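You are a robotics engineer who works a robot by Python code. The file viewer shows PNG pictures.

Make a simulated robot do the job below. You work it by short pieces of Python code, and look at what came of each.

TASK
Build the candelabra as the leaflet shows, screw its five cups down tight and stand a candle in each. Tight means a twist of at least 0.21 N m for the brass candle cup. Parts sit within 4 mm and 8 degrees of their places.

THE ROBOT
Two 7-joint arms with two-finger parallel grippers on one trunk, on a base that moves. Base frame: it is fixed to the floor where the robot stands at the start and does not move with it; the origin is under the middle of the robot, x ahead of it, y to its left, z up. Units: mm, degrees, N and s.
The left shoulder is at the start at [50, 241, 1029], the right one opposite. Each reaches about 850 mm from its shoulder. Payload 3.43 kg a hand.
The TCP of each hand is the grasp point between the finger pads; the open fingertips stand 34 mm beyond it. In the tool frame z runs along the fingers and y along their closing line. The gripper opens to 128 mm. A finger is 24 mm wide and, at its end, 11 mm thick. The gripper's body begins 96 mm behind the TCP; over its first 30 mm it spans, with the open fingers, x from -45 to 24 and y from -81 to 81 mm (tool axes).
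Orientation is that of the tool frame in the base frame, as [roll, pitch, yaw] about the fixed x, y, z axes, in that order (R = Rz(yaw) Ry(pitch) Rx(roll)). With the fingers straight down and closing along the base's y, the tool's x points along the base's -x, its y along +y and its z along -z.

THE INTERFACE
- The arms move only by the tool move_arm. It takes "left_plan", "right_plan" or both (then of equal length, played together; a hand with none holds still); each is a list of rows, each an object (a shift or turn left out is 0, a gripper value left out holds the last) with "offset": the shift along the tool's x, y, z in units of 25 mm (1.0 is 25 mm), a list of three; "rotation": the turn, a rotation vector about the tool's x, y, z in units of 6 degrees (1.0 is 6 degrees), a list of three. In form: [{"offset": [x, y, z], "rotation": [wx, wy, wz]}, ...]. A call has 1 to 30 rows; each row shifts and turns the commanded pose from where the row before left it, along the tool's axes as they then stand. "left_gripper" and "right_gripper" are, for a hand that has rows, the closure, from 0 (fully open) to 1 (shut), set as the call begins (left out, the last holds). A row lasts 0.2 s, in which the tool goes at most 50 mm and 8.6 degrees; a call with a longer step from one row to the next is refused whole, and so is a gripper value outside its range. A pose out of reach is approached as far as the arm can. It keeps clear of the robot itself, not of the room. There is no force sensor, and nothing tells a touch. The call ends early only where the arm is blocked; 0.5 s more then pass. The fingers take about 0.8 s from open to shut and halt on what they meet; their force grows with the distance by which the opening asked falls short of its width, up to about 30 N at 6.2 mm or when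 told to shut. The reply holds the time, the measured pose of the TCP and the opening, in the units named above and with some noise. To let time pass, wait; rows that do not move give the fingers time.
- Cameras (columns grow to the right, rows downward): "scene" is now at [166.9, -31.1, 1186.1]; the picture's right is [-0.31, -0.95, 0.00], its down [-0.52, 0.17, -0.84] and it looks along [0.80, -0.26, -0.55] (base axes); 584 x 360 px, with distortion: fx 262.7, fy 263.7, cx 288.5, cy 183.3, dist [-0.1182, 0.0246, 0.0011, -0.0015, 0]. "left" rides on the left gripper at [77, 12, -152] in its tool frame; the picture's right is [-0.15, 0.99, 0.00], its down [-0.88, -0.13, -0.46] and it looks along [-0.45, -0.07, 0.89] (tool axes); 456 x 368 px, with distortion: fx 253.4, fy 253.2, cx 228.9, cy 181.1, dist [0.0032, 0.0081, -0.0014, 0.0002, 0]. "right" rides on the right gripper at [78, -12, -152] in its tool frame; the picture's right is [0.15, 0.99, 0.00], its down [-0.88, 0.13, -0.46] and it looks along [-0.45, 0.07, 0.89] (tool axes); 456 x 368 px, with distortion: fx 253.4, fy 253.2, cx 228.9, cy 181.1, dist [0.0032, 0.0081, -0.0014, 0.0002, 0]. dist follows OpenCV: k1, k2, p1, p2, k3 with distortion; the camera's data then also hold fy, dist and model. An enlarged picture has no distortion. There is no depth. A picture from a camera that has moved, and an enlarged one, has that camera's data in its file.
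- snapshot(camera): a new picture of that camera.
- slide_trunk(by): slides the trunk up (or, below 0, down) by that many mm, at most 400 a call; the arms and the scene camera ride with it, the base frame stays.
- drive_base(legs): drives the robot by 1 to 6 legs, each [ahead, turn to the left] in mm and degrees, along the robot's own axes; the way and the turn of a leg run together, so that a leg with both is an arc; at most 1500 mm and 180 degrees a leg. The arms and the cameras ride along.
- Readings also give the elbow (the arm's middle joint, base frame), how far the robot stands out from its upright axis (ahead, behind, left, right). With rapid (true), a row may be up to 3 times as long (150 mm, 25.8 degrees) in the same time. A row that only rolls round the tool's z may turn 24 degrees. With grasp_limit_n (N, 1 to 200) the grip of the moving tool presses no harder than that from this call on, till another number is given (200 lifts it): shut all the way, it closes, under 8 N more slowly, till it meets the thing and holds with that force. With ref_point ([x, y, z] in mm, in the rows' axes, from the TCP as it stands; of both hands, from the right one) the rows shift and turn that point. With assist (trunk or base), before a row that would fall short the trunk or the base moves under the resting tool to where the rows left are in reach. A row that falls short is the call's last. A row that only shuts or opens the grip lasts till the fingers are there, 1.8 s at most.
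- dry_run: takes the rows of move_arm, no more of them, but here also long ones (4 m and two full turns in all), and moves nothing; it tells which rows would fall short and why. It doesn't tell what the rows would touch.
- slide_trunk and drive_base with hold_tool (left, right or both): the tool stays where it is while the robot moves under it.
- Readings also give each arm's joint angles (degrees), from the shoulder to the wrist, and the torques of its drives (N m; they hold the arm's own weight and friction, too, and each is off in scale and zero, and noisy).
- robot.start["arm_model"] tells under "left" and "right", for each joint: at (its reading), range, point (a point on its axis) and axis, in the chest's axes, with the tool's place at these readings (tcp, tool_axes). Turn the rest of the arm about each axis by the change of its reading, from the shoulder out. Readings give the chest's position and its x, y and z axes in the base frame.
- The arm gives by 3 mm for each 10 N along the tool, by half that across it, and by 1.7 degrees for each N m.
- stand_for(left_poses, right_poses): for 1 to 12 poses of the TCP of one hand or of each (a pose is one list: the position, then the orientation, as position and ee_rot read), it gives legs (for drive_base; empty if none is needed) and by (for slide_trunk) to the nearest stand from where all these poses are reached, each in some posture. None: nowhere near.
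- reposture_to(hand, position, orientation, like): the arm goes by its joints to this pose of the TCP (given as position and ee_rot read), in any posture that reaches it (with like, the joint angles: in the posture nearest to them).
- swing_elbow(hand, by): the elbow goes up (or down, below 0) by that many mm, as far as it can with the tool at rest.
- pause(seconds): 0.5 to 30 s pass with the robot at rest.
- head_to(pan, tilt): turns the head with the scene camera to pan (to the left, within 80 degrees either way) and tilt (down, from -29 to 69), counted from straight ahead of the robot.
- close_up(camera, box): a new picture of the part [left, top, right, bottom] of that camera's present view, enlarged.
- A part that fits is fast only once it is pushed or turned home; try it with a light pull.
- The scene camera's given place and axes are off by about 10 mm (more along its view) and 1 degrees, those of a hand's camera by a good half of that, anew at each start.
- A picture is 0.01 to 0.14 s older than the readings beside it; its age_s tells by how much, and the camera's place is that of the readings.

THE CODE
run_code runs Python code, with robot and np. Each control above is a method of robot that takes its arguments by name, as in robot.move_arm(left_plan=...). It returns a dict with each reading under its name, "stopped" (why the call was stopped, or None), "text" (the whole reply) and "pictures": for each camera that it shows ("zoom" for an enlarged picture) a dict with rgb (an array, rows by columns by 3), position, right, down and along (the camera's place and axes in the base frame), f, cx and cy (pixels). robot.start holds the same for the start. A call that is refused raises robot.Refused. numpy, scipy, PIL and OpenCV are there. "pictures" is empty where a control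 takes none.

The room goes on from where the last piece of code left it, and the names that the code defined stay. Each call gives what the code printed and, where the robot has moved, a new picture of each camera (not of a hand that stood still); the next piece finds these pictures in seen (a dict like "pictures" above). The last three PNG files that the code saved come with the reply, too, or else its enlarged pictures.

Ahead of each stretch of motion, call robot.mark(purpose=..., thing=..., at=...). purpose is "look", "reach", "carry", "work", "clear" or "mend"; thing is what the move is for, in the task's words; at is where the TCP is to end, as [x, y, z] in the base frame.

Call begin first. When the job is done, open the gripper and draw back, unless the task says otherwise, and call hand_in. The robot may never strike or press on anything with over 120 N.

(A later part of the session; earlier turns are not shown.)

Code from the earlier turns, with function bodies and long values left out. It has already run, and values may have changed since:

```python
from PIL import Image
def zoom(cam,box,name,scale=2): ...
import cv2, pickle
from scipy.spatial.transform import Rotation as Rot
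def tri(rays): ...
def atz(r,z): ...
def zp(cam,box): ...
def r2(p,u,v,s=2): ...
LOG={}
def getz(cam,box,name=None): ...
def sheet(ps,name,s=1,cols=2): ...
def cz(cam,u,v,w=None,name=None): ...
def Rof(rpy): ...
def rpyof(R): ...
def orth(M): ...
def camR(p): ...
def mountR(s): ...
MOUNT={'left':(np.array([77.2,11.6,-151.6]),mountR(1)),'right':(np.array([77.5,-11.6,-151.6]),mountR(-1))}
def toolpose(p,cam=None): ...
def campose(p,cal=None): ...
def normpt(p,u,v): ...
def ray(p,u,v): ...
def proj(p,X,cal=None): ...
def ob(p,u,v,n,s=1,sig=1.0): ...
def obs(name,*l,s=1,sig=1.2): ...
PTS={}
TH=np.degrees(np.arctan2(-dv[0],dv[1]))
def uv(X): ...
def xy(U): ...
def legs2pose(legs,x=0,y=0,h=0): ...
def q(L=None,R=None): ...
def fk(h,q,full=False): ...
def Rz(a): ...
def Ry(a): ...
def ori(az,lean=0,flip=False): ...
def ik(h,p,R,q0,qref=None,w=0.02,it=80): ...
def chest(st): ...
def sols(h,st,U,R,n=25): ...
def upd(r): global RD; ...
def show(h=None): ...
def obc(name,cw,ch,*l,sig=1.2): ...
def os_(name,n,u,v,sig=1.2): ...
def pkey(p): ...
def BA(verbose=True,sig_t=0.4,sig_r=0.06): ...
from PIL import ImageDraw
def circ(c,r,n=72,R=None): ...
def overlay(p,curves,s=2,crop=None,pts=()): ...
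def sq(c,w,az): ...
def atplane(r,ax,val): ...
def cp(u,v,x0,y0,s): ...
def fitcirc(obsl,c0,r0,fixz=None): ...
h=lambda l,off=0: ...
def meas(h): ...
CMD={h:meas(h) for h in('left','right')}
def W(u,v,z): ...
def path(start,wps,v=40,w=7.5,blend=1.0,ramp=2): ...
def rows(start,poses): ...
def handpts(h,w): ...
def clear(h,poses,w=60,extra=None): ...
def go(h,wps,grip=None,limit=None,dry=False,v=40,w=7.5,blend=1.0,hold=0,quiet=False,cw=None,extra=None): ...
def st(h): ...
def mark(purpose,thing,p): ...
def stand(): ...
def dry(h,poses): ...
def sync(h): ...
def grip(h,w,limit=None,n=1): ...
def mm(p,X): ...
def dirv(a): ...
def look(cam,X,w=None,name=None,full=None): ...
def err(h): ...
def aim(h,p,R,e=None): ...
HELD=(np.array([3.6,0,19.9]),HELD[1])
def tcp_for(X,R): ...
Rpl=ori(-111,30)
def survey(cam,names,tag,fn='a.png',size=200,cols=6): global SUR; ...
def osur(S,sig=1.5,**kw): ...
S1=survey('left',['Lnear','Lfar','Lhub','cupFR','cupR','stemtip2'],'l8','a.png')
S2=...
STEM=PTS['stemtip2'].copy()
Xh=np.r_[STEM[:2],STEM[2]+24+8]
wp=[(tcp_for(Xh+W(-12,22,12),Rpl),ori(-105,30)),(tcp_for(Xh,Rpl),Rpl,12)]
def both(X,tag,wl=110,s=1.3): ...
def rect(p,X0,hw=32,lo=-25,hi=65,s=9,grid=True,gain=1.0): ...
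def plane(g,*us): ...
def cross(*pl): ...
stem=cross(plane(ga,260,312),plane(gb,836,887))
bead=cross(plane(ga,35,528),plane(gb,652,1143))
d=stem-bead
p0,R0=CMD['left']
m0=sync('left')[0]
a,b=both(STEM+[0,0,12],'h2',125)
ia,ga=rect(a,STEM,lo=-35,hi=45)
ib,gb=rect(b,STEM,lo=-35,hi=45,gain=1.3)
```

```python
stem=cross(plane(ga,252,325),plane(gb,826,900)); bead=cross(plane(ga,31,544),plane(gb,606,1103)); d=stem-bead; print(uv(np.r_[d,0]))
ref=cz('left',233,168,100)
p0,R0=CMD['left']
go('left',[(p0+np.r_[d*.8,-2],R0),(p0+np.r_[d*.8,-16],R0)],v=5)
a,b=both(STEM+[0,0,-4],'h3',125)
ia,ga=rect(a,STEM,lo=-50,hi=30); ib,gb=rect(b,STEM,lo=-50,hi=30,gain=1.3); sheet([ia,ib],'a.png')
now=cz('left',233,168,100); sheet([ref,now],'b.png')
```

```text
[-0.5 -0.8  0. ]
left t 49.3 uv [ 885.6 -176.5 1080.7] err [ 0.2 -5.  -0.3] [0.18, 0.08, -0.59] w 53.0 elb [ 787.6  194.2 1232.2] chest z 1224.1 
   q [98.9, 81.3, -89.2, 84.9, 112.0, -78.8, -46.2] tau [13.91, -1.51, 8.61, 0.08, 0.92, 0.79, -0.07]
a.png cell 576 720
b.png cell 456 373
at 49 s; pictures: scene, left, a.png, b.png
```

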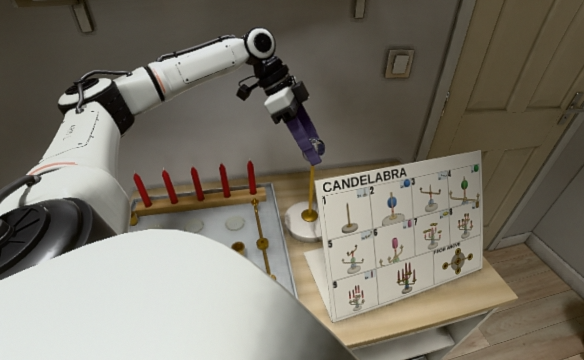

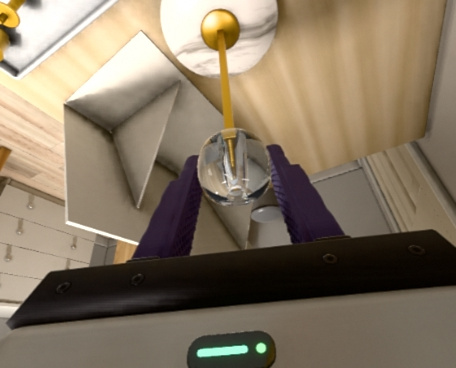

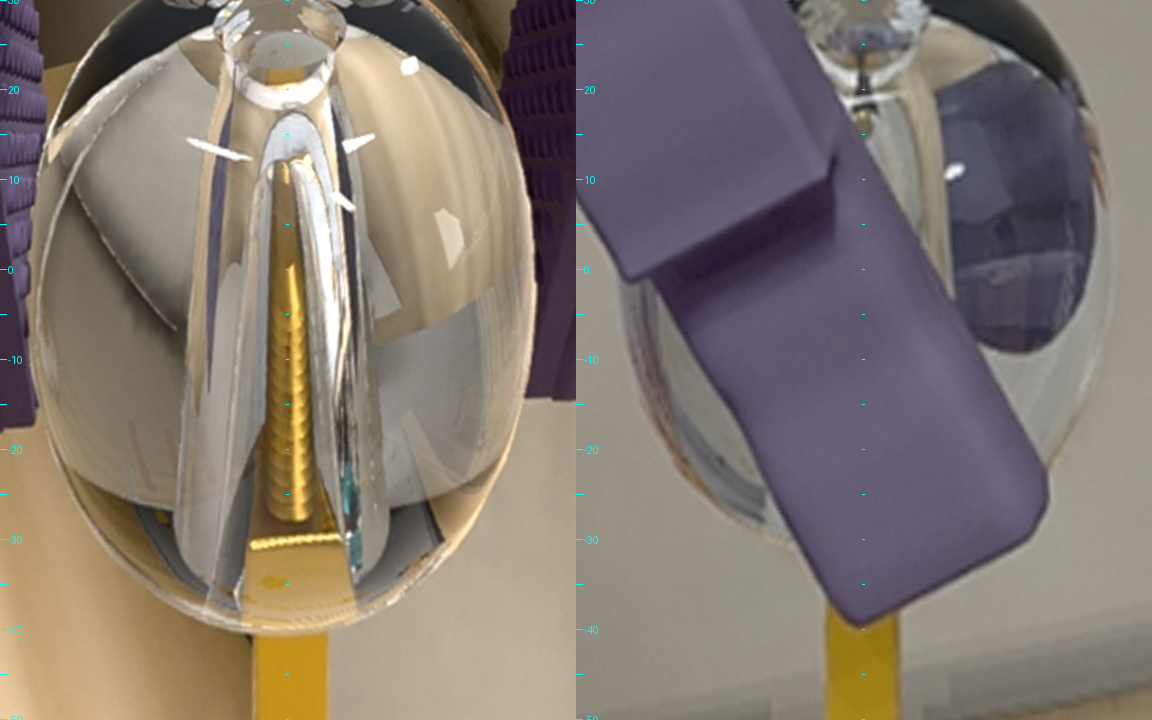

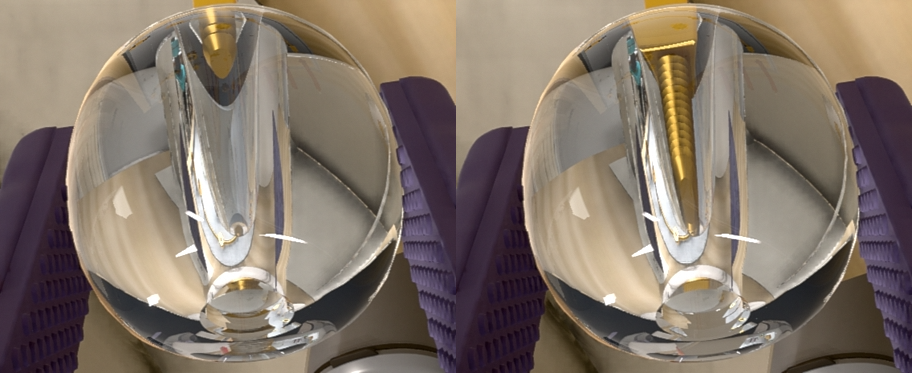

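```python
stem=cross(plane(ga,254,327),plane(gb,826,900)); bead=cross(plane(ga,30,538),plane(gb,619,1114)); d=stem-bead; print(uv(np.r_[d,0]))
t,R=sync('left'); zc=(t+R@HELD[0])[2]; print('centre z',zc)
p0,R0=CMD['left']
go('left',[(p0+np.r_[d*.6,-15],R0,10),(p0+np.r_[d*.6,890-zc],R0)],v=16)
X=np.r_[STEM[:2],860]
a,b=both(X+[0,0,15],'h4',140)
ia,ga=rect(a,X,lo=-25,hi=55); ib,gb=rect(b,X,lo=-25,hi=55,gain=1.3); sheet([ia,ib],'a.png')
now=cz('left',233,168,100); sheet([ref,now],'b.png')
t,R=sync('left'); print('centre z',(t+R@HELD[0])[2])
```

```text
[-0.5  0.6  0. ]
centre z 1061.4897138378317
left t 52.6 uv [ 883.6 -177.   908.6] err [-1.5 -5.9 -1. ] [0.18, 0.08, -0.59] w 53.0 elb [ 788.7  183.5 1207.2] chest z 1228.1 
   q [77.4, 78.8, -96.1, 82.2, 116.8, -52.9, -58.9] tau [14.93, 1.14, 8.07, 0.47, 0.99, 0.37, -0.02]
a.png cell 576 720
b.png cell 456 373
centre z 889.676029609358
at 53 s; pictures: scene, left, a.png, b.png
```

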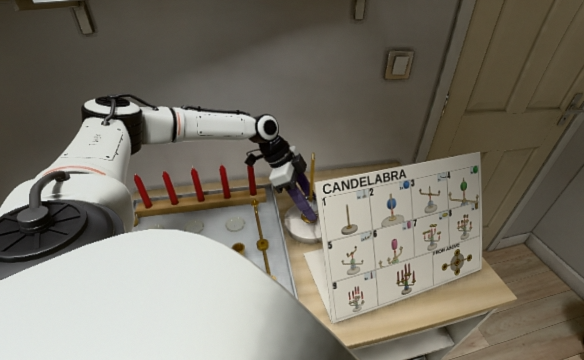

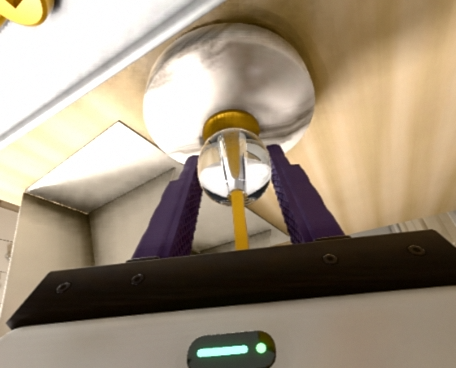

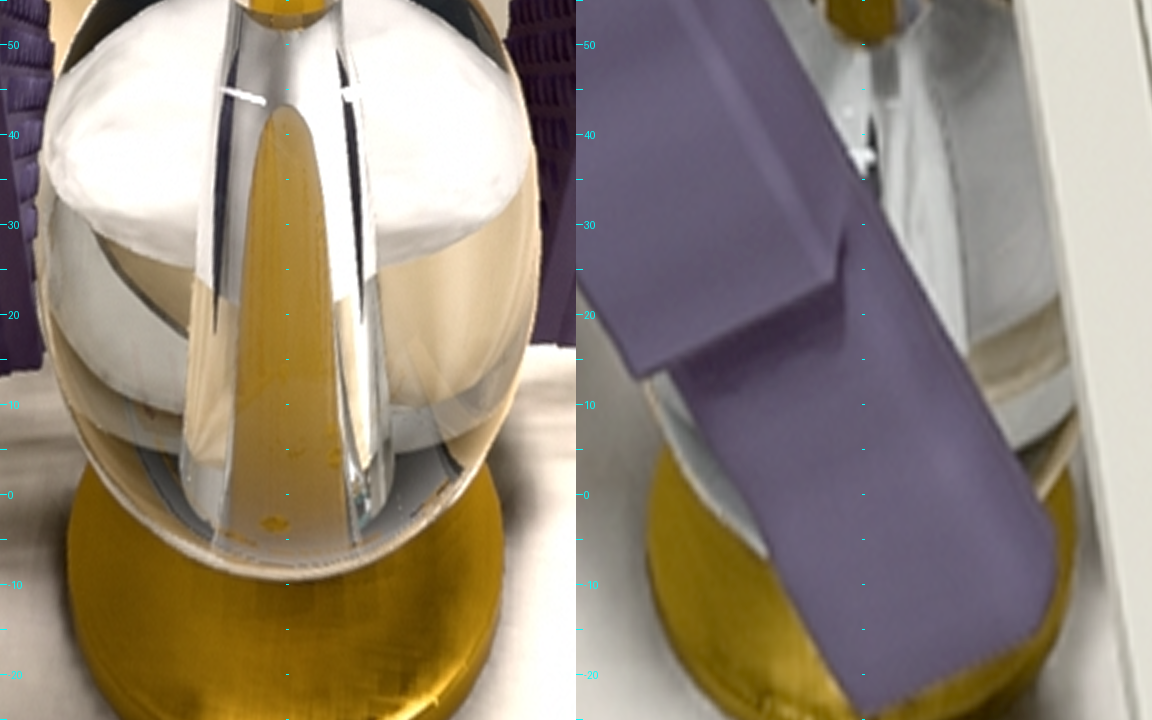

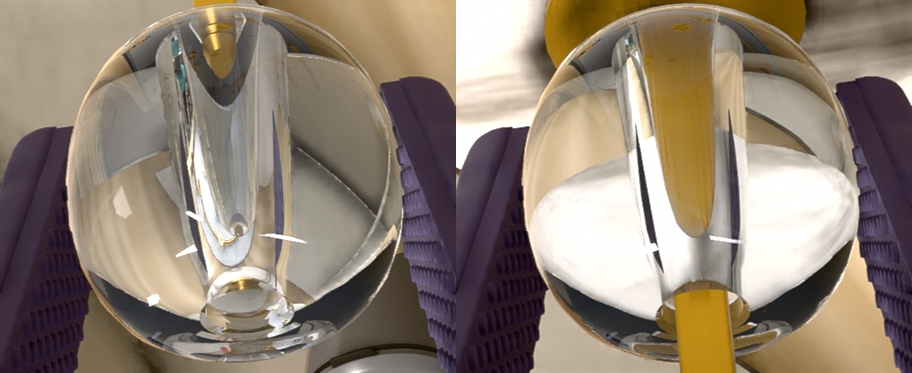

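```python
def height(p,u,v,X,r=0):
    "z where the pixel's ray passes the upright axis at X, r mm before it"
    o,d=ray(p,u,v); h=np.linalg.norm(d[:2]); t=((X[:2]-o[:2])@d[:2]/h-r)/h; return (o+t*d)[2]
print('collar top',height(LOG['s5_foot'],870-584,198,STEM,4),'tray floor',height(LOG['l6_cupFR'],707-456,397-373,PTS['cupFR'],10))
p0,R0=CMD['left']
go('left',[(p0-[0,0,7],R0)],v=4)
now=cz('left',233,168,100)
mark('clear','blue bead',p0+W(40,110,100))
grip('left',76)
now2=cz('left',233,168,100); sheet([ref,now,now2],'a.png',1,3)
```

```text
collar top 860.9040064359294 tray floor 825.0293454994683
left t 53.9 uv [ 883.7 -175.6  902.5] err [-1.4 -4.5 -0.1] [0.1, 0.14, -0.59] w 53.0 elb [ 791.5  180.9 1208. ] chest z 1228.1 
   q [76.4, 78.5, -96.2, 81.7, 117.4, -52.1, -59.8] tau [14.39, 1.56, 7.82, 0.17, 0.95, 0.67, -0.08]
left t 54.6 uv [ 884.2 -175.5  901.9] err [-0.9 -4.4 -0.7] [0.1, 0.14, -0.59] w 76.3 elb [ 791.5  180.9 1208. ] chest z 1228.1 
   q [76.5, 78.5, -96.1, 81.6, 117.4, -52.2, -59.7] tau [13.62, 2.23, 6.78, 0.57, 0.58, 0.42, -0.03]
a.png cell 456 373
at 55 s; pictures: scene, left, a.png
```

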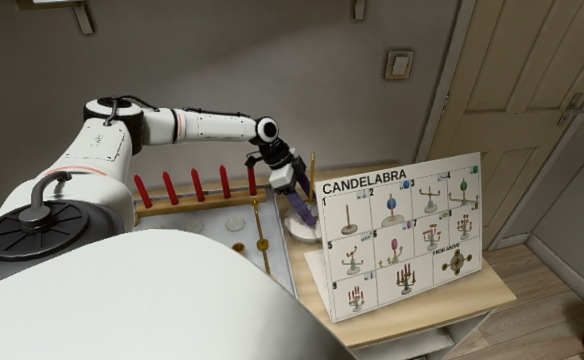

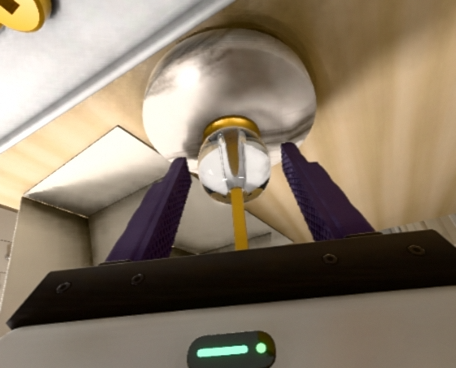

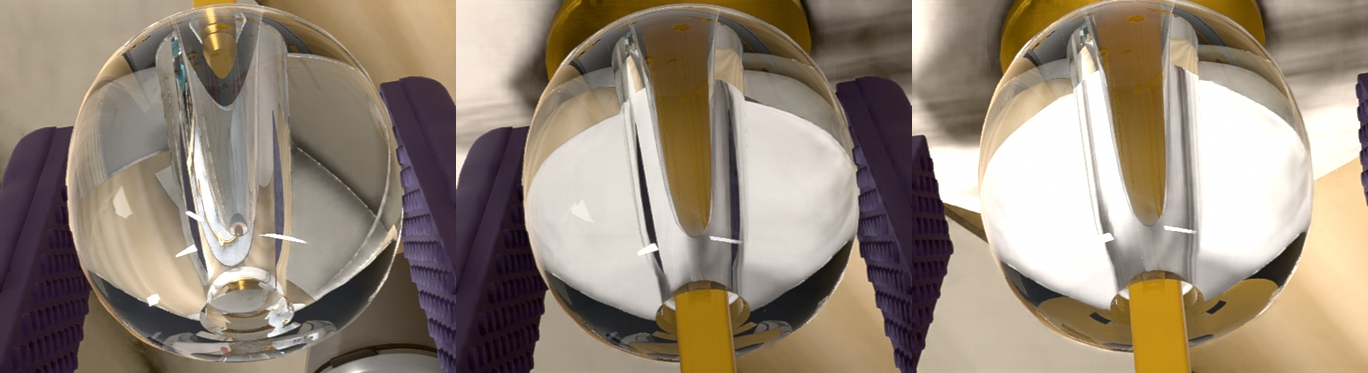

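```python
FLOOR=825.0
OBST={'stem':(882.4,-180.8,6,1063),'blue':(882.4,-180.8,27,908),'foot':(882.4,-180.8,73,852),
 'cupFR':(633,-54.6,17,861),'cupR':(803,21,17,861),'cupM':(776,161,17,861),'cupFL':(668,326,17,861),'cupBL':(975,332,17,861),
 'green':(773,320.5,25,869),'pink':(841,152,19,888),'Lnear':(695.4,-47.6,12,881),'Lfar':(954.3,-34.8,12,881),'Snear':(644.7,264,12,881),'Sfar':(799,207.5,12,881),'peg1':(816.5,179.5,4,839),'peg2':(890,178,4,839)}
for i in range(5): OBST['cand%d'%(i+1)]=(1025,292.5-81.6*i,11,973)
def handpts(h,w):
    P=[[sx*12,sy*(w/2+t*k),z] for sx in(1,0,-1) for sy in(1,-1) for k in(0,1) for z,t in((34,11),(24,12),(12,13),(0,14),(-12,19),(-30,19),(-45,20),(-60,21),(-78,22),(-95,25))]
    P+=[[x,y,z] for x in(-24,0,24) for y in np.linspace(-81,81,19) for z in(-96,-112,-126,-140,-152)]
    P+=[[-46,y,z] for y in np.linspace(-27,27,7) for z in(-100,-115,-130,-145,-165)]
    c=MOUNT[h][0]; P+=[c+np.array(d)*16+[6,0,-10] for d in[(i,j,k) for i in(1,0,-1) for j in(1,0,-1) for k in(1,-1)]]
    P+=[[44*np.cos(a),44*np.sin(a),z] for a in np.arange(16)*np.pi/8 for z in(-160,-180,-200,-220,-240,-260)]+[[25*np.cos(a),25*np.sin(a),-274] for a in np.arange(8)*np.pi/4]+[[0,0,-281]]
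    return np.array(P,float)
_clear0=clear if '_clear0' not in globals() else _clear0
def clear(h,poses,w=60,extra=None,skip=()):
    dense=[]
    for i,(p,R) in enumerate(poses):
        if i: dense.append(((p+poses[i-1][0])/2,Rot.from_matrix([R,poses[i-1][1]]).mean().as_matrix()))
        dense.append((p,R))
    best=_clear0(h,dense,w,extra); P=handpts(h,w)
    if extra is not None: P=np.r_[P,extra]
    for k,(p,R) in enumerate(dense):
        X=(p+P@R.T)@Rz(TH)
        for n,o in OBST.items():
            if n in skip: continue
            a=np.hypot(X[:,0]-o[0],X[:,1]-o[1])-o[2]; b=X[:,2]-o[3]
            if len(o)>4: b=np.maximum(b,o[4]-X[:,2])
            d=np.where((a>0)&(b>0),np.hypot(a,b),np.maximum(a,b)).min()
            if d<best.get(n,(1e9,))[0]: best[n]=(round(float(d)),k)
    return {n:(d,k/2) for n,(d,k) in sorted(best.items(),key=lambda x:x[1][0]) if d<35}
# the command's lasting offset since the base turn
CMD['left']=(CMD['left'][0]+W(-0.9,-4.6,-0.6),Rot.from_rotvec(np.radians([0.14,0.12,-0.59])).as_matrix()@CMD['left'][1]); st('left')
azL=float(np.degrees(np.arctan2(*uv(PTS['Lfar']-PTS['Lnear'])[1::-1]))); print(azL)
Rg=ori(azL,30); hub=np.r_[PTS['Lhub'][:2],FLOOR+8.5]
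tip=hub+W(*dirv(azL),0)*5.5; pg=tip-Rg[:,2]*34; ppre=pg-Rg[:,2]*30+[0,0,10]
p0,R0=CMD['left']
wp=[(p0-R0[:,2]*55+W(8,22,0),R0,25),(W(862,-50,965),ori(-65,28)),(W(815,-38,925),ori(-15,30)),(ppre,Rg,15)]
go('left',wp,dry=True,cw=76); print(clear('left',[(pg,Rg)],44))
```

```text
left t 54.6 uv [ 884.2 -175.5  901.9] err [ 0.   0.2 -0.1] [-0.04, 0.02, -0.0] w 76.3 elb [ 791.5  180.9 1208. ] chest z 1228.1 
   q [76.5, 78.5, -96.1, 81.6, 117.4, -52.2, -59.7] tau [13.62, 2.23, 6.78, 0.57, 0.58, 0.42, -0.03]
2.8269428925054467
21 rows {'cupR': (2, 20.0), 'blue': (11, 2.0), 'stem': (13, 0.0), 'leaflet': (17, 20.0), 'foot': (18, 0.0)}
every row is in reach
{'floor': (4, 0.0), 'cupR': (9, 0.0), 'leaflet': (32, 0.0)}
at 55 s; pictures: scene
```

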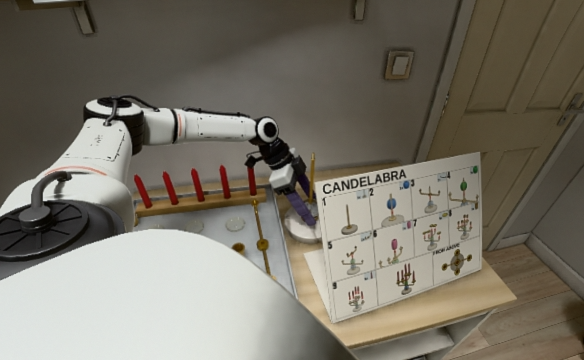

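```python
go('left',[(wp[0][0],wp[0][1])],v=30,blend=.5,quiet=True)
mark('reach','long arm',pg)
go('left',wp[1:],grip=46)
S1=survey('left',['Lhub','Lfar','Lnear','stemtip2'],'l9','a.png',size=300)
sheet([look('left',PTS['Lhub'],110,'l9_hub')],'b.png',1.5,1)
```

```text
left t 59.7 uv [799.  -41.7 896.8] err [ 0.4  0.6 -2.1] [0.02, 0.1, 0.08] w 46.2 elb [ 779.9  221.1 1204.1] chest z 1218.5 
   q [70.7, 85.5, -98.0, 134.3, 42.8, -87.0, 122.1] tau [9.49, 1.97, 5.21, 1.81, -0.44, -0.1, -0.06]
a.png cell 300 300
b.png cell 684 559
at 60 s; pictures: scene, left, a.png, b.png
```

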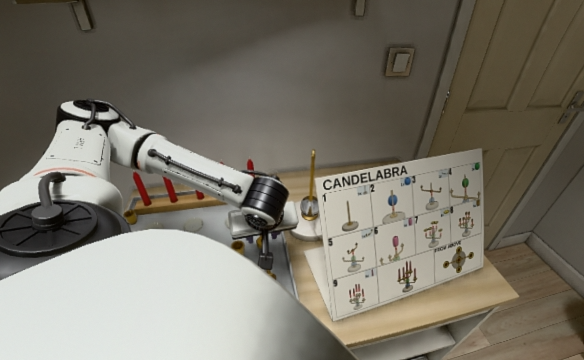

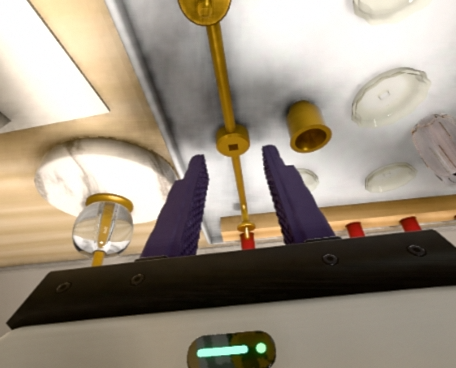

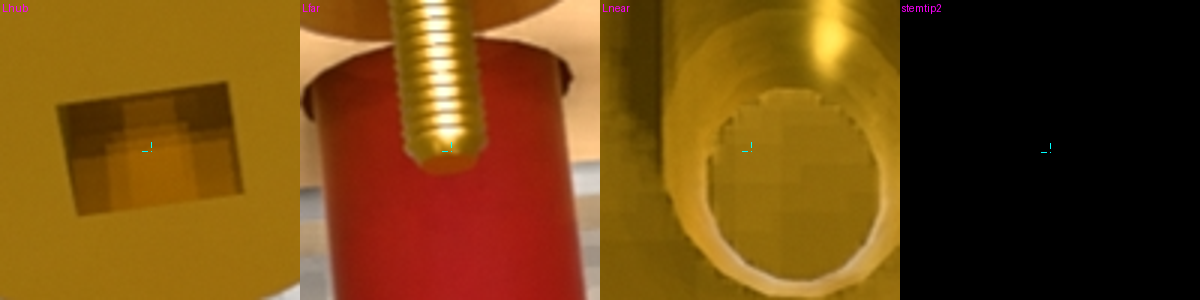

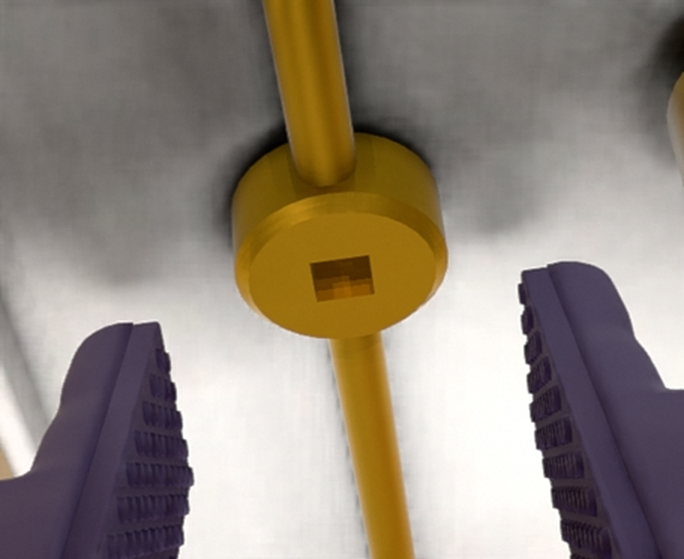

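```python
osur(S1,Lhub=(151,149),Lfar=(446,164)); osur(S1,sig=5,Lnear=(795,185))
BA(['Lhub','Lfar','Lnear'])
hub=np.r_[PTS['Lhub'][:2],FLOOR+9.3]; pg=hub+W(*dirv(azL),0)*5.5-Rg[:,2]*34
go('left',[(pg,Rg)],v=13)
pa=look('left',PTS['Lhub'],110,'l10_a')
grip('left',0,limit=25)
pb=look('left',PTS['Lhub'],110,'l10_b')
sheet([overlay(p,[],1,pts=[PTS['Lhub']]) for p in(pa,pb)],'a.png',1.5)
```

```text
scene [-7.73, 3.37, -10.31, 0.37, 0.27, 0.61] sd [0.79, 0.92, 0.53, 0.09, 0.09, 0.05]
left [-3.68, 1.43, -10.0, 0.44, -0.33, -0.02] sd [0.37, 0.51, 0.65, 0.09, 0.08, 0.07]
right [2.57, 1.12, -3.07, 0.11, -0.03, -0.33] sd [0.39, 0.55, 0.74, 0.1, 0.09, 0.08]
finger [-0.7  1.  -0.1] cost 46.9 374 stands [0.42, -0.6, 0.05, -0.37, -0.22, 0.07, -0.0, 0.0, -0.0]
  res Lfar left [-0.3  1.3]
  res cupM scene [-0.2 -0.8]
  res stembase left [-0.7 -0.7]
  res stembase scene [-0.4  0.8]
  res Lfar scene [ 0.3 -1. ]
  res cupM scene [0.5 0.9]
  res stembase right [ 0.1 -1. ]
  res pinkT scene [0.6 0.7]
  res cupR scene [0.  1.2]
  res panF left [0.1 1.4]
  res finger scene [0.8 0.1]
  res finger scene [-0.6  0.7]
  res finger right [-0.   1.4]
Lfar [954.5 -34.8 881.3] [0.7 0.6 0.8]
Lhub [825.3 -40.9 841.5] [0.6 0.5 0.8]
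Lnear [695.6 -47.2 880.9] [0.5 0.5 0.7]
left t 61.0 uv [814.2 -40.4 862.8] err [ 0.4  1.1 -0.9] [0.02, 0.1, -0.02] w 46.2 elb [ 783.   210.6 1199.3] chest z 1223.2 
   q [67.7, 83.6, -101.7, 128.4, 38.2, -80.7, 123.3] tau [9.12, 2.44, 4.96, 2.46, -0.57, -0.17, -0.02]
left t 62.4 uv [814.7 -40.8 864.2] err [0.8 0.7 0.5] [0.02, 0.1, -0.02] w 25.6 elb [ 783.5  209.7 1199.4] chest z 1223.2 
   q [67.7, 83.7, -101.6, 128.5, 38.3, -80.7, 123.2] tau [9.15, 2.52, 5.03, 1.88, -0.66, -0.12, -0.02]
a.png cell 684 559
at 62 s; pictures: scene, left, a.png
```

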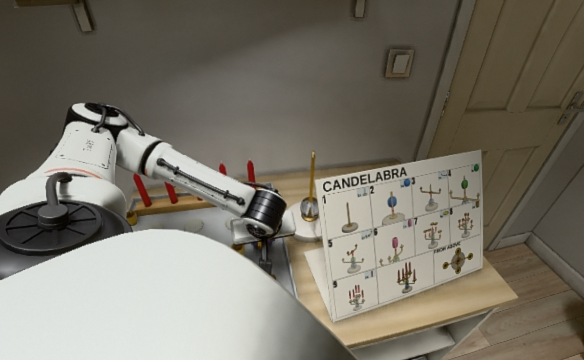

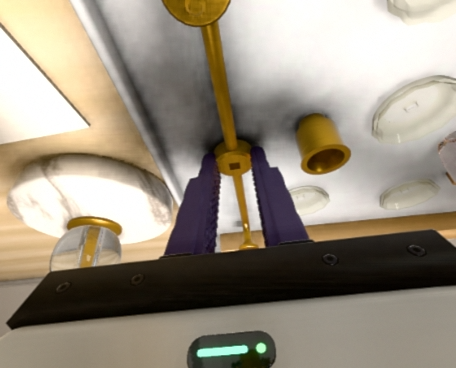

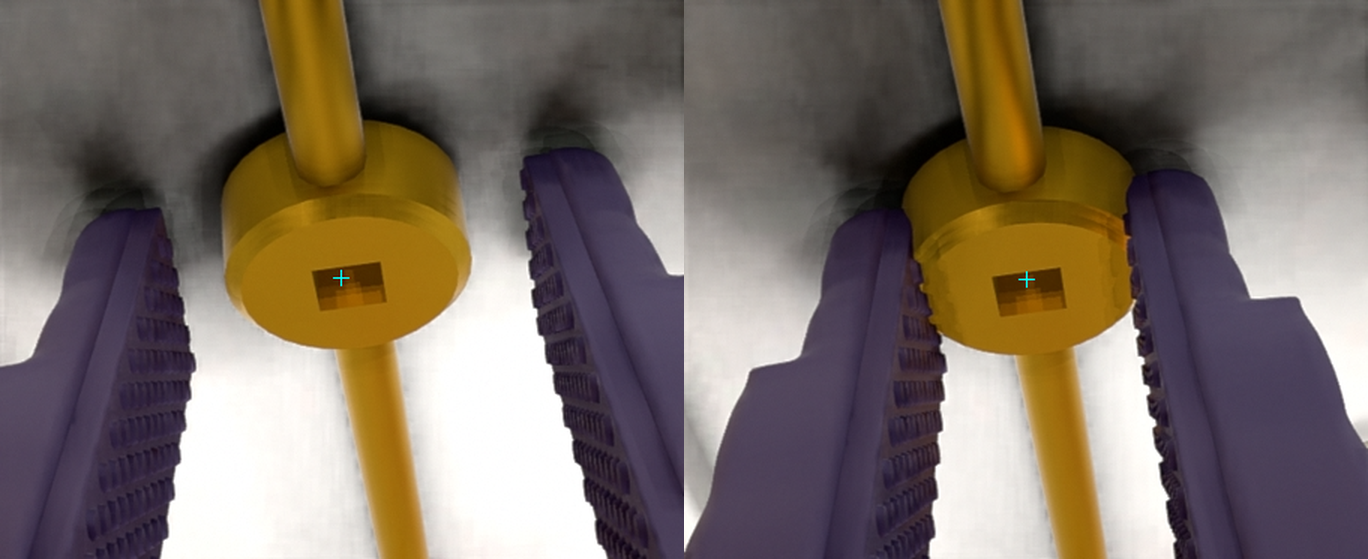

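```python
t,R=sync('left'); tc,Rc=toolpose(pb)
Xh=atz(r2(pb,1031-684,292,1.5),841.5); HELD=(Rc.T@(Xh-tc),Rc.T); print('hub top in tool',HELD[0])
mark('carry','long arm',W(884,-175,950))
ref=cz('left',228,130,200)
p0,R0=CMD['left']
go('left',[(p0+[0,0,45],R0)],v=18)
now=cz('left',228,130,200); sheet([ref,now],'a.png',1.5)
```

```text
hub top in tool [ 0.4  0.1 27.3]
left t 63.7 uv [815.2 -40.7 908.7] err [ 1.3  0.8 -0. ] [0.15, 0.27, -0.07] w 25.6 elb [ 775.4  228.6 1209.6] chest z 1223.2 
   q [71.6, 87.4, -96.6, 132.6, 44.6, -85.5, 118.1] tau [10.01, 2.11, 5.89, 1.71, -1.05, -0.25, -0.03]
a.png cell 684 559
at 64 s; pictures: scene, left, a.png
```

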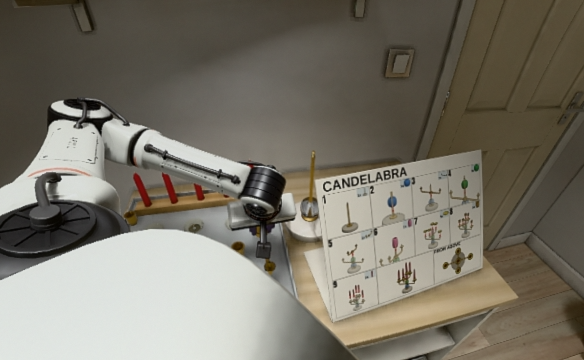

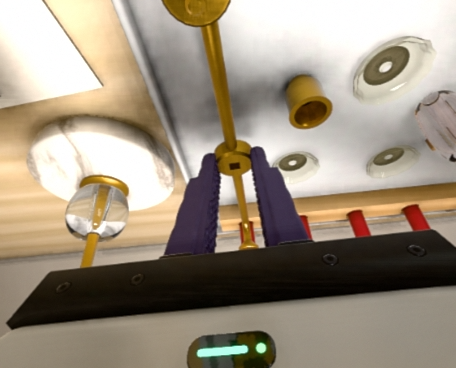

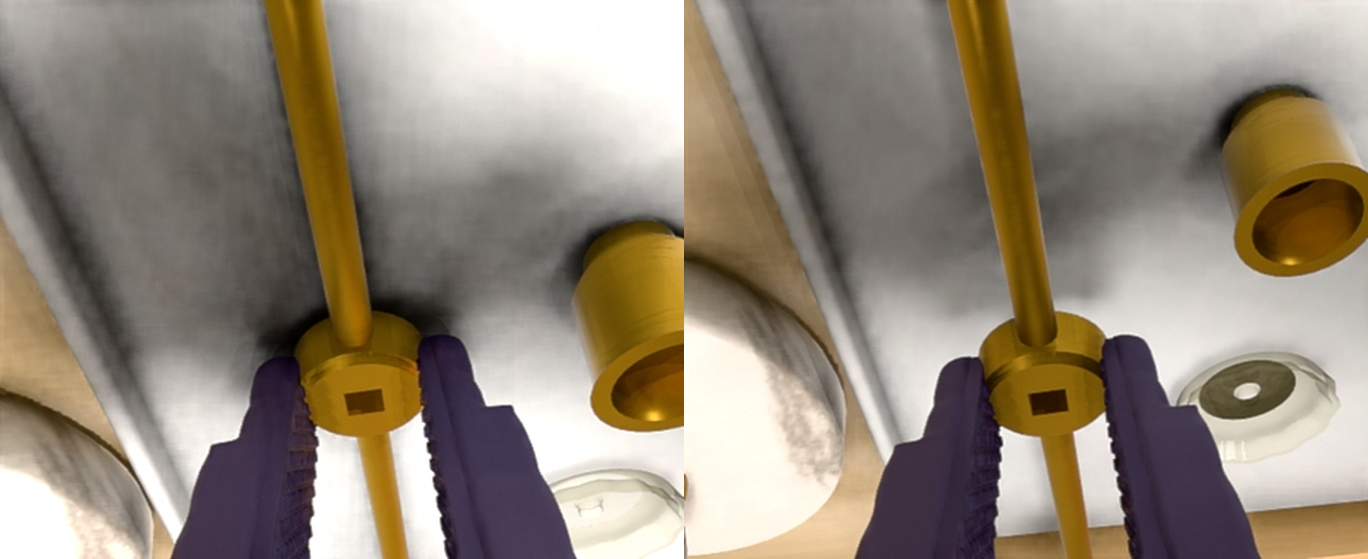

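```python
def topview(p,X0,hw=10,s=30,az=0):
    "level ortho picture round X0; up in the picture = table azimuth az"
    f=W(*dirv(az),0); l=np.array([-f[1],f[0],0]); xs=(np.arange(int(2*hw*s))+.5)/s-hw
    G=np.array(X0)-xs[None,:,None]*l-xs[:,None,None]*f
    m=proj(p,G.reshape(-1,3)).reshape(len(xs),len(xs),2).astype(np.float32)
    I=Image.fromarray(cv2.remap(p['rgb'],m[...,0],m[...,1],cv2.INTER_CUBIC)); D=ImageDraw.Draw(I); c=hw*s-.5
    D.line([(c-6,c),(c+6,c)],fill='#00ffff'); D.line([(c,c-6),(c,c+6)],fill='#00ffff')
    return np.array(I),dict(X0=np.array(X0,float),f=f,l=l,hw=hw,s=s,w=len(xs))
def tv(g,u,v): return g['X0']-(((u%g['w'])+.5)/g['s']-g['hw'])*g['l']-(((v%g['w'])+.5)/g['s']-g['hw'])*g['f']
X=np.r_[STEM[:2],1046.5]
i1,g1=topview(LOG['h1_l'],X,az=-111); i2,g2=topview(LOG['h1_s'],X,az=-21); i3,g3=topview(LOG['l10_b'],Xh,az=azL); sheet([i1,i2,i3],'a.png',1,3)
```

```text
a.png cell 600 600
at 64 s; pictures: a.png
```

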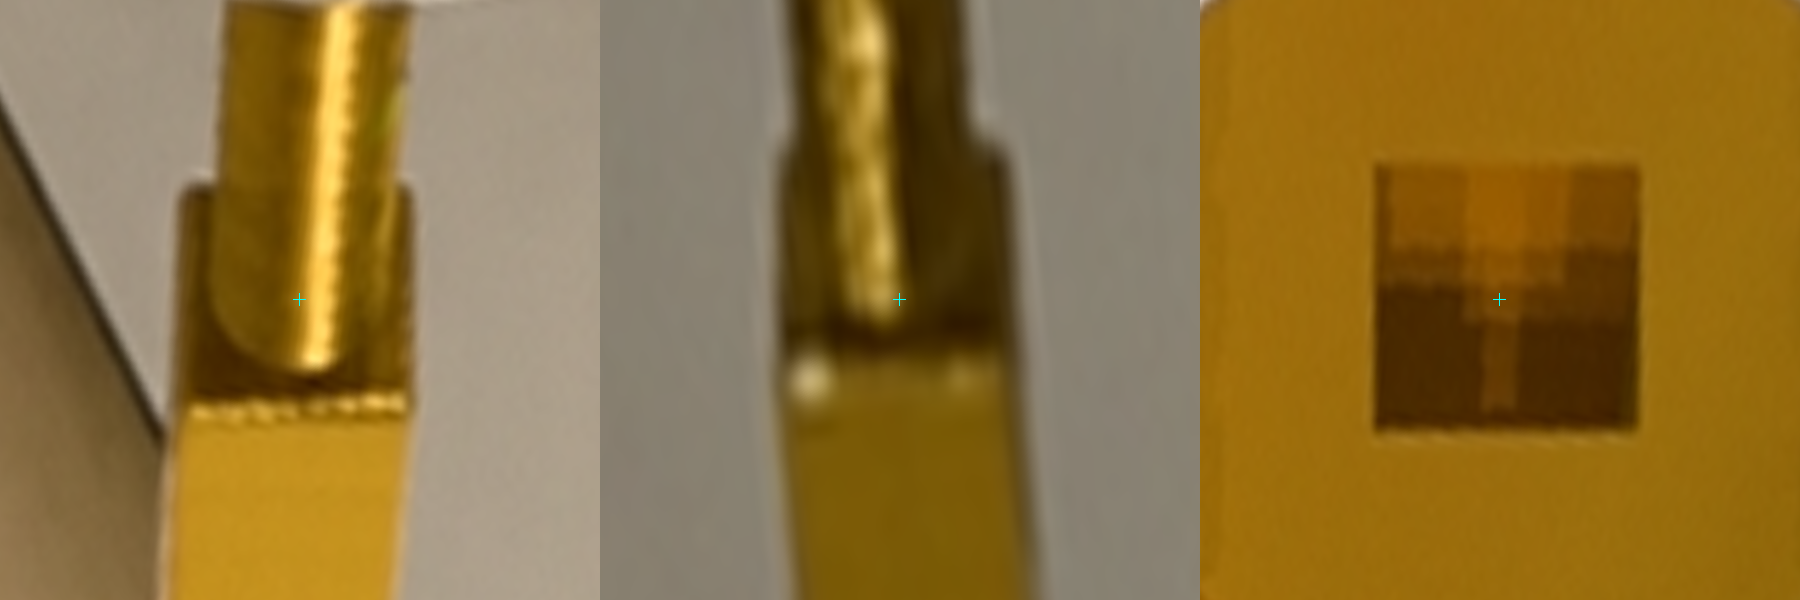

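```python
Xh=tv(g3,1507,297); HELD=(Rc.T@(Xh-tc),Rc.T)
def armpts(L):
    P=[[x,y,z] for x in np.linspace(-L,L,27) for y in(-5,5) for z in(-14,-3)]+[[s*L+12*np.cos(a),12*np.sin(a),z] for s in(1,-1) for a in np.arange(8)*np.pi/4 for z in(22,38)]
    return np.array(P)
ex=HELD[0]+(armpts(129.7)@Rz(azL+TH).T)@Rc
AZS=-110; Rpl=ori(AZS,30)
def wpx(u,v,z,R,*a): return (tcp_for(W(u,v,z),R),R,*a)
su=uv(STEM)
wp=[wpx(822,-35,1000,ori(-12,30)),wpx(842,-65,1088,ori(-62,30)),wpx(su[0]+2,su[1]+12,1092,ori(-108,30)),wpx(su[0],su[1],1083,Rpl,8)]
go('left',wp,dry=True,extra=ex)
print(dry('left',path(CMD['left'],wp)[::2]+[wpx(su[0],su[1],924,Rpl)]), clear('left',[wpx(su[0],su[1],924,Rpl)],26))
```

```text
20 rows {'Lnear': (-1, 0.0), 'Lfar': (-1, 0.0), 'stem': (6, 19.0), 'leaflet': (19, 0.0), 'shelf': (21, 15.5), 'cupR': (32, 0.0)}
every row is in reach
every row is in reach {'blue': (4, 0.0), 'stem': (7, 0.0)}
at 64 s; pictures: scene
```

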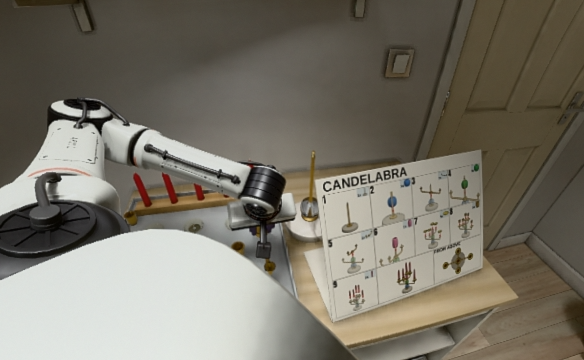

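```python
del OBST['Lnear'],OBST['Lfar']
mark('carry','long arm',wpx(su[0],su[1],924,Rpl)[0])
go('left',wp,v=35)
a,b=both(STEM+[0,0,8],'h5',90)
ia,ga=rect(a,STEM,hw=22,lo=-28,hi=35,s=13); ib,gb=rect(b,STEM,hw=22,lo=-28,hi=35,s=13,gain=1.3); sheet([ia,ib],'a.png')
sheet([look('scene',STEM,200,'h5_wide')],'b.png',1.5,1)
```

```text
left t 68.2 uv [ 885.8 -168.4 1105.4] err [-1.3 -0.1 -1.4] [-0.0, -0.0, -0.09] w 25.6 elb [ 788.3  194.3 1233.1] chest z 1226.6 
   q [89.5, 81.8, -73.9, 85.3, 109.3, -83.8, -43.1] tau [14.01, -0.86, 8.63, 0.37, 1.03, 0.75, -0.05]
a.png cell 572 819
b.png cell 876 538
at 68 s; pictures: scene, left, a.png, b.png
```

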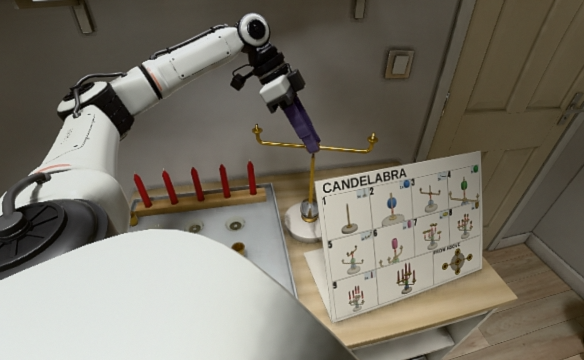

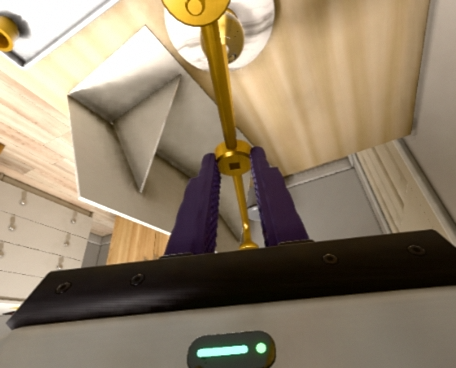

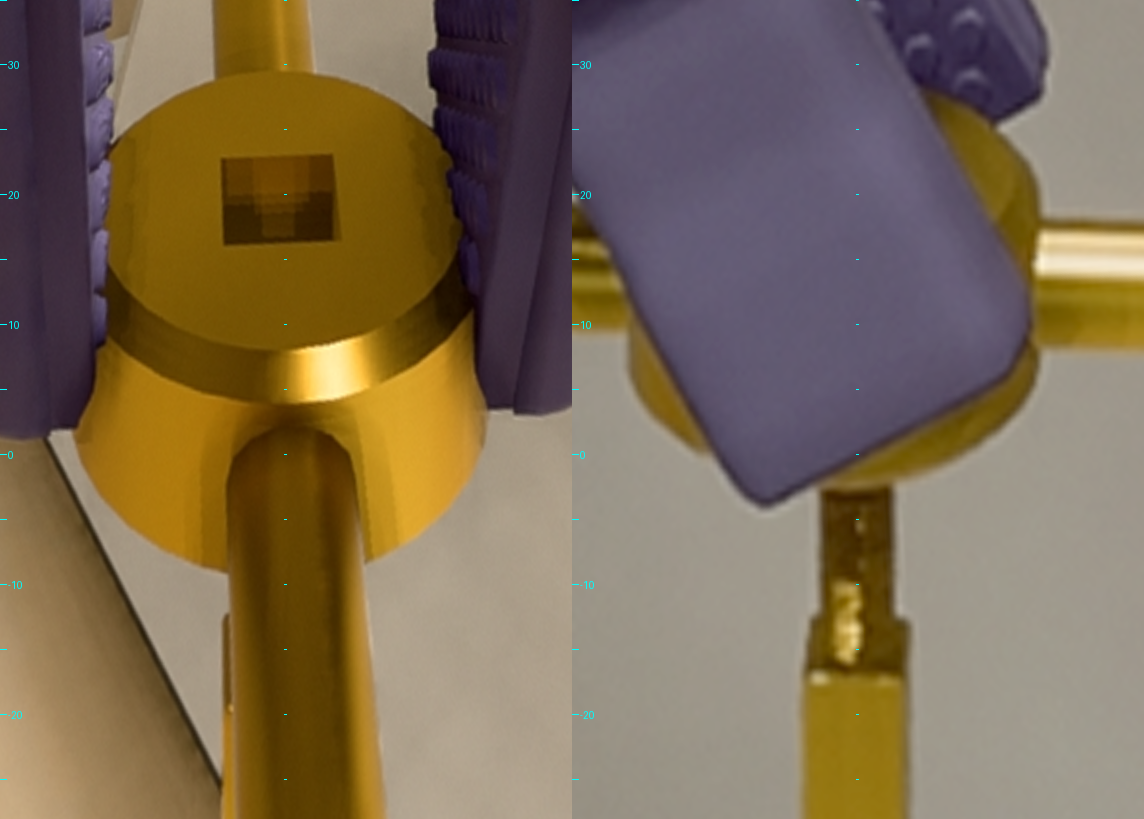

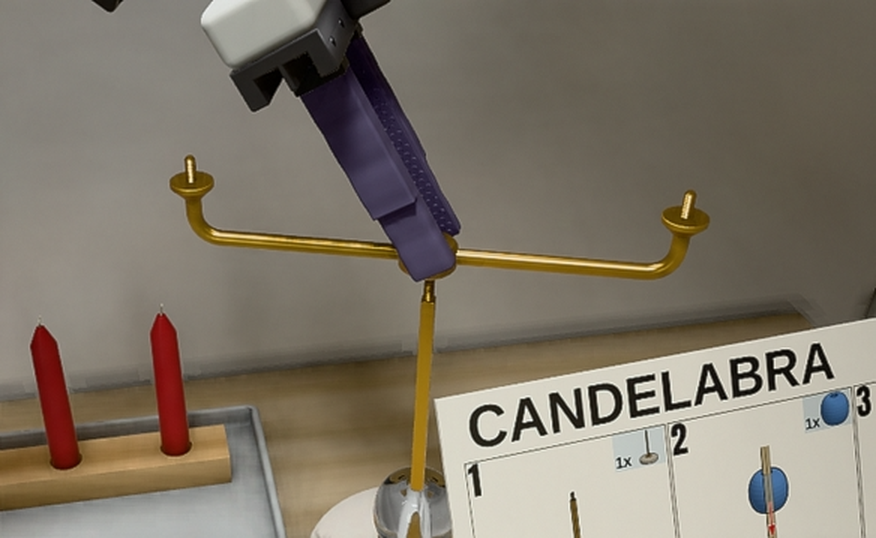

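```python
stem=cross(plane(ga,275),plane(gb,857)); hubxy=cross(plane(ga,280.5),plane(gb,629,1040)); d=stem-hubxy; print(uv(np.r_[stem,0]),uv(np.r_[d,0]))
ref=cz('left',233,158,76)
p0,R0=CMD['left']
go('left',[(p0+np.r_[d*.85,-2],R0),(p0+np.r_[d*.85,-15.5],R0)],v=4)
def pair(tag,zc,lo,hi,hw=22,s=13,X=None,wl=90,fn='a.png'):
    global ga,gb
    X=STEM if X is None else X
    a,b=both(X+[0,0,zc],tag,wl)
    ia,ga=rect(a,X,hw=hw,lo=lo,hi=hi,s=s); ib,gb=rect(b,X,hw=hw,lo=lo,hi=hi,s=s,gain=1.3); sheet([ia,ib],fn)
pair('h6',-8,-45,15)
```

```text
[ 883.2 -181.     0. ] [-0.3 -1.7  0. ]
left t 69.6 uv [ 886.7 -170.8 1091.9] err [-0.1 -1.   0.6] [0.08, -0.06, -0.09] w 25.6 elb [ 789.9  198.4 1225.4] chest z 1226.6 
   q [87.7, 82.1, -74.6, 85.8, 109.4, -81.5, -43.7] tau [14.13, -0.41, 8.39, 0.36, 0.96, 0.88, -0.05]
a.png cell 572 780
at 70 s; pictures: scene, left, a.png
```

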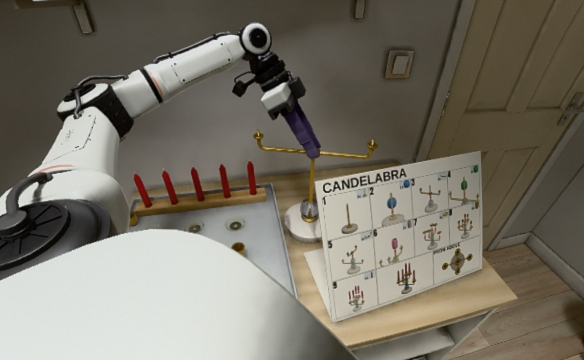

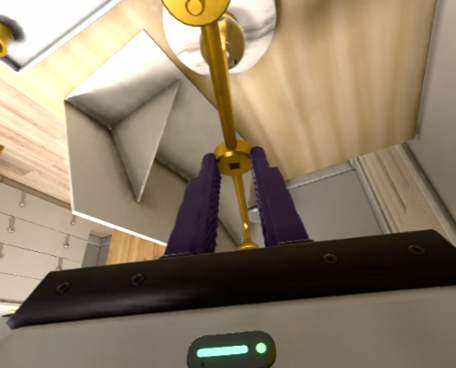

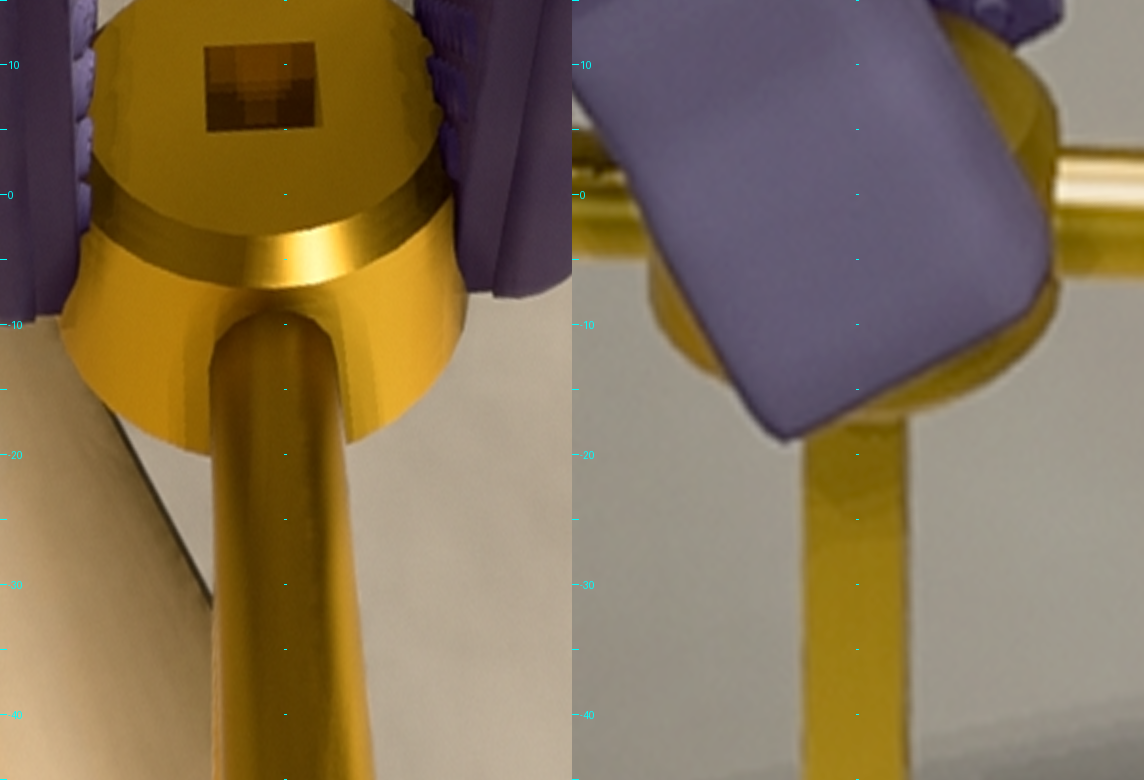

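```python
a2=look('left',STEM+[0,0,-80],110,'h6_low')
i2,g2=rect(a2,STEM,hw=22,lo=-170,hi=-30,s=6); i2=np.array(Image.fromarray(i2).resize((572,840),Image.BICUBIC)); sheet([i2,a2['rgb']],'a.png')
```

```text
a.png cell 572 840
at 70 s; pictures: a.png
```

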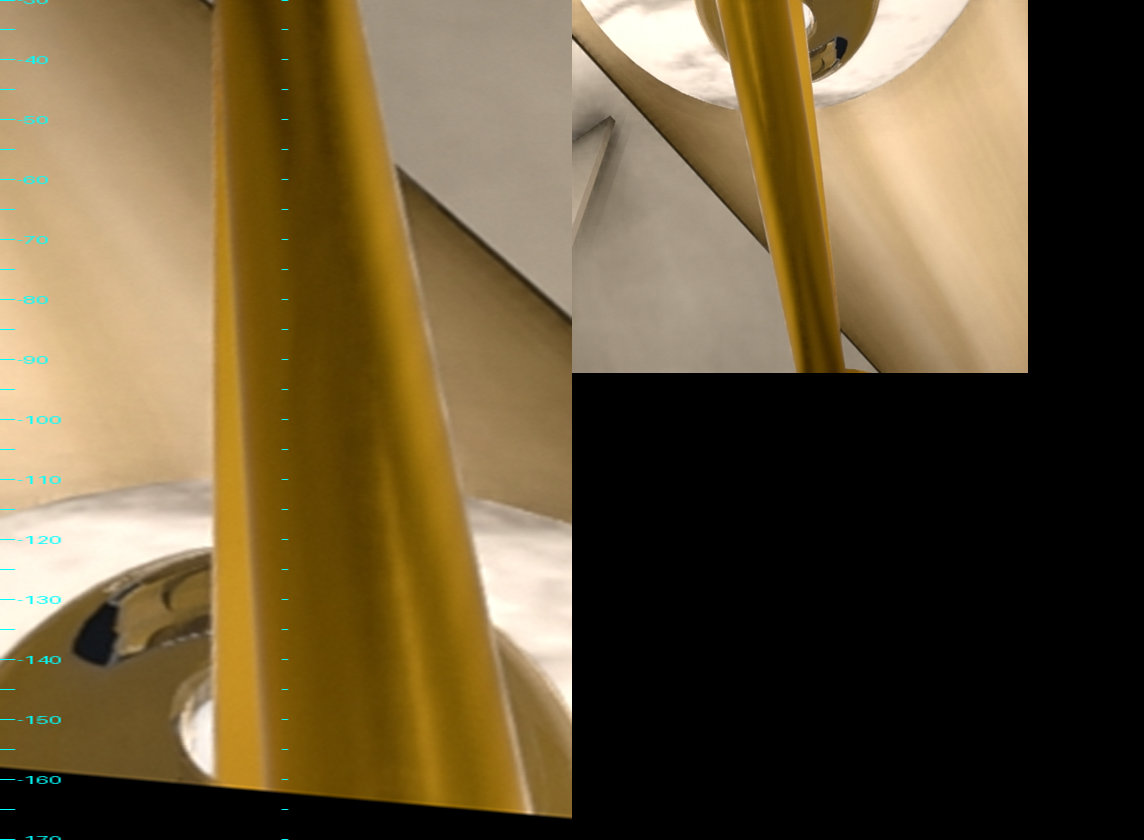

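```python
stem=cross(plane(ga,266.5),plane(gb,856)); hubxy=cross(plane(ga,262.5),plane(gb,648,1059)); d=stem-hubxy; print(uv(np.r_[d,0]))
p0,R0=CMD['left']
go('left',[(p0+np.r_[d*.7,-2],R0),(p0+np.r_[d*.7,-9.5],R0)],v=2.5)
pair('h7',-16,-55,5)
sheet([ref,cz('left',233,158,76)],'b.png')
```

```text
[-0.4 -0.1  0. ]
left t 71.2 uv [ 886.8 -169.2 1082.7] err [0.2 0.6 0.9] [-0.08, 0.06, -0.09] w 25.6 elb [ 788.5  199.6 1227.1] chest z 1226.6 
   q [86.4, 82.7, -75.0, 86.4, 109.7, -79.7, -44.4] tau [12.93, 1.28, 7.79, 0.42, 0.39, 0.36, -0.05]
a.png cell 572 780
b.png cell 456 373
at 71 s; pictures: scene, left, a.png, b.png
```

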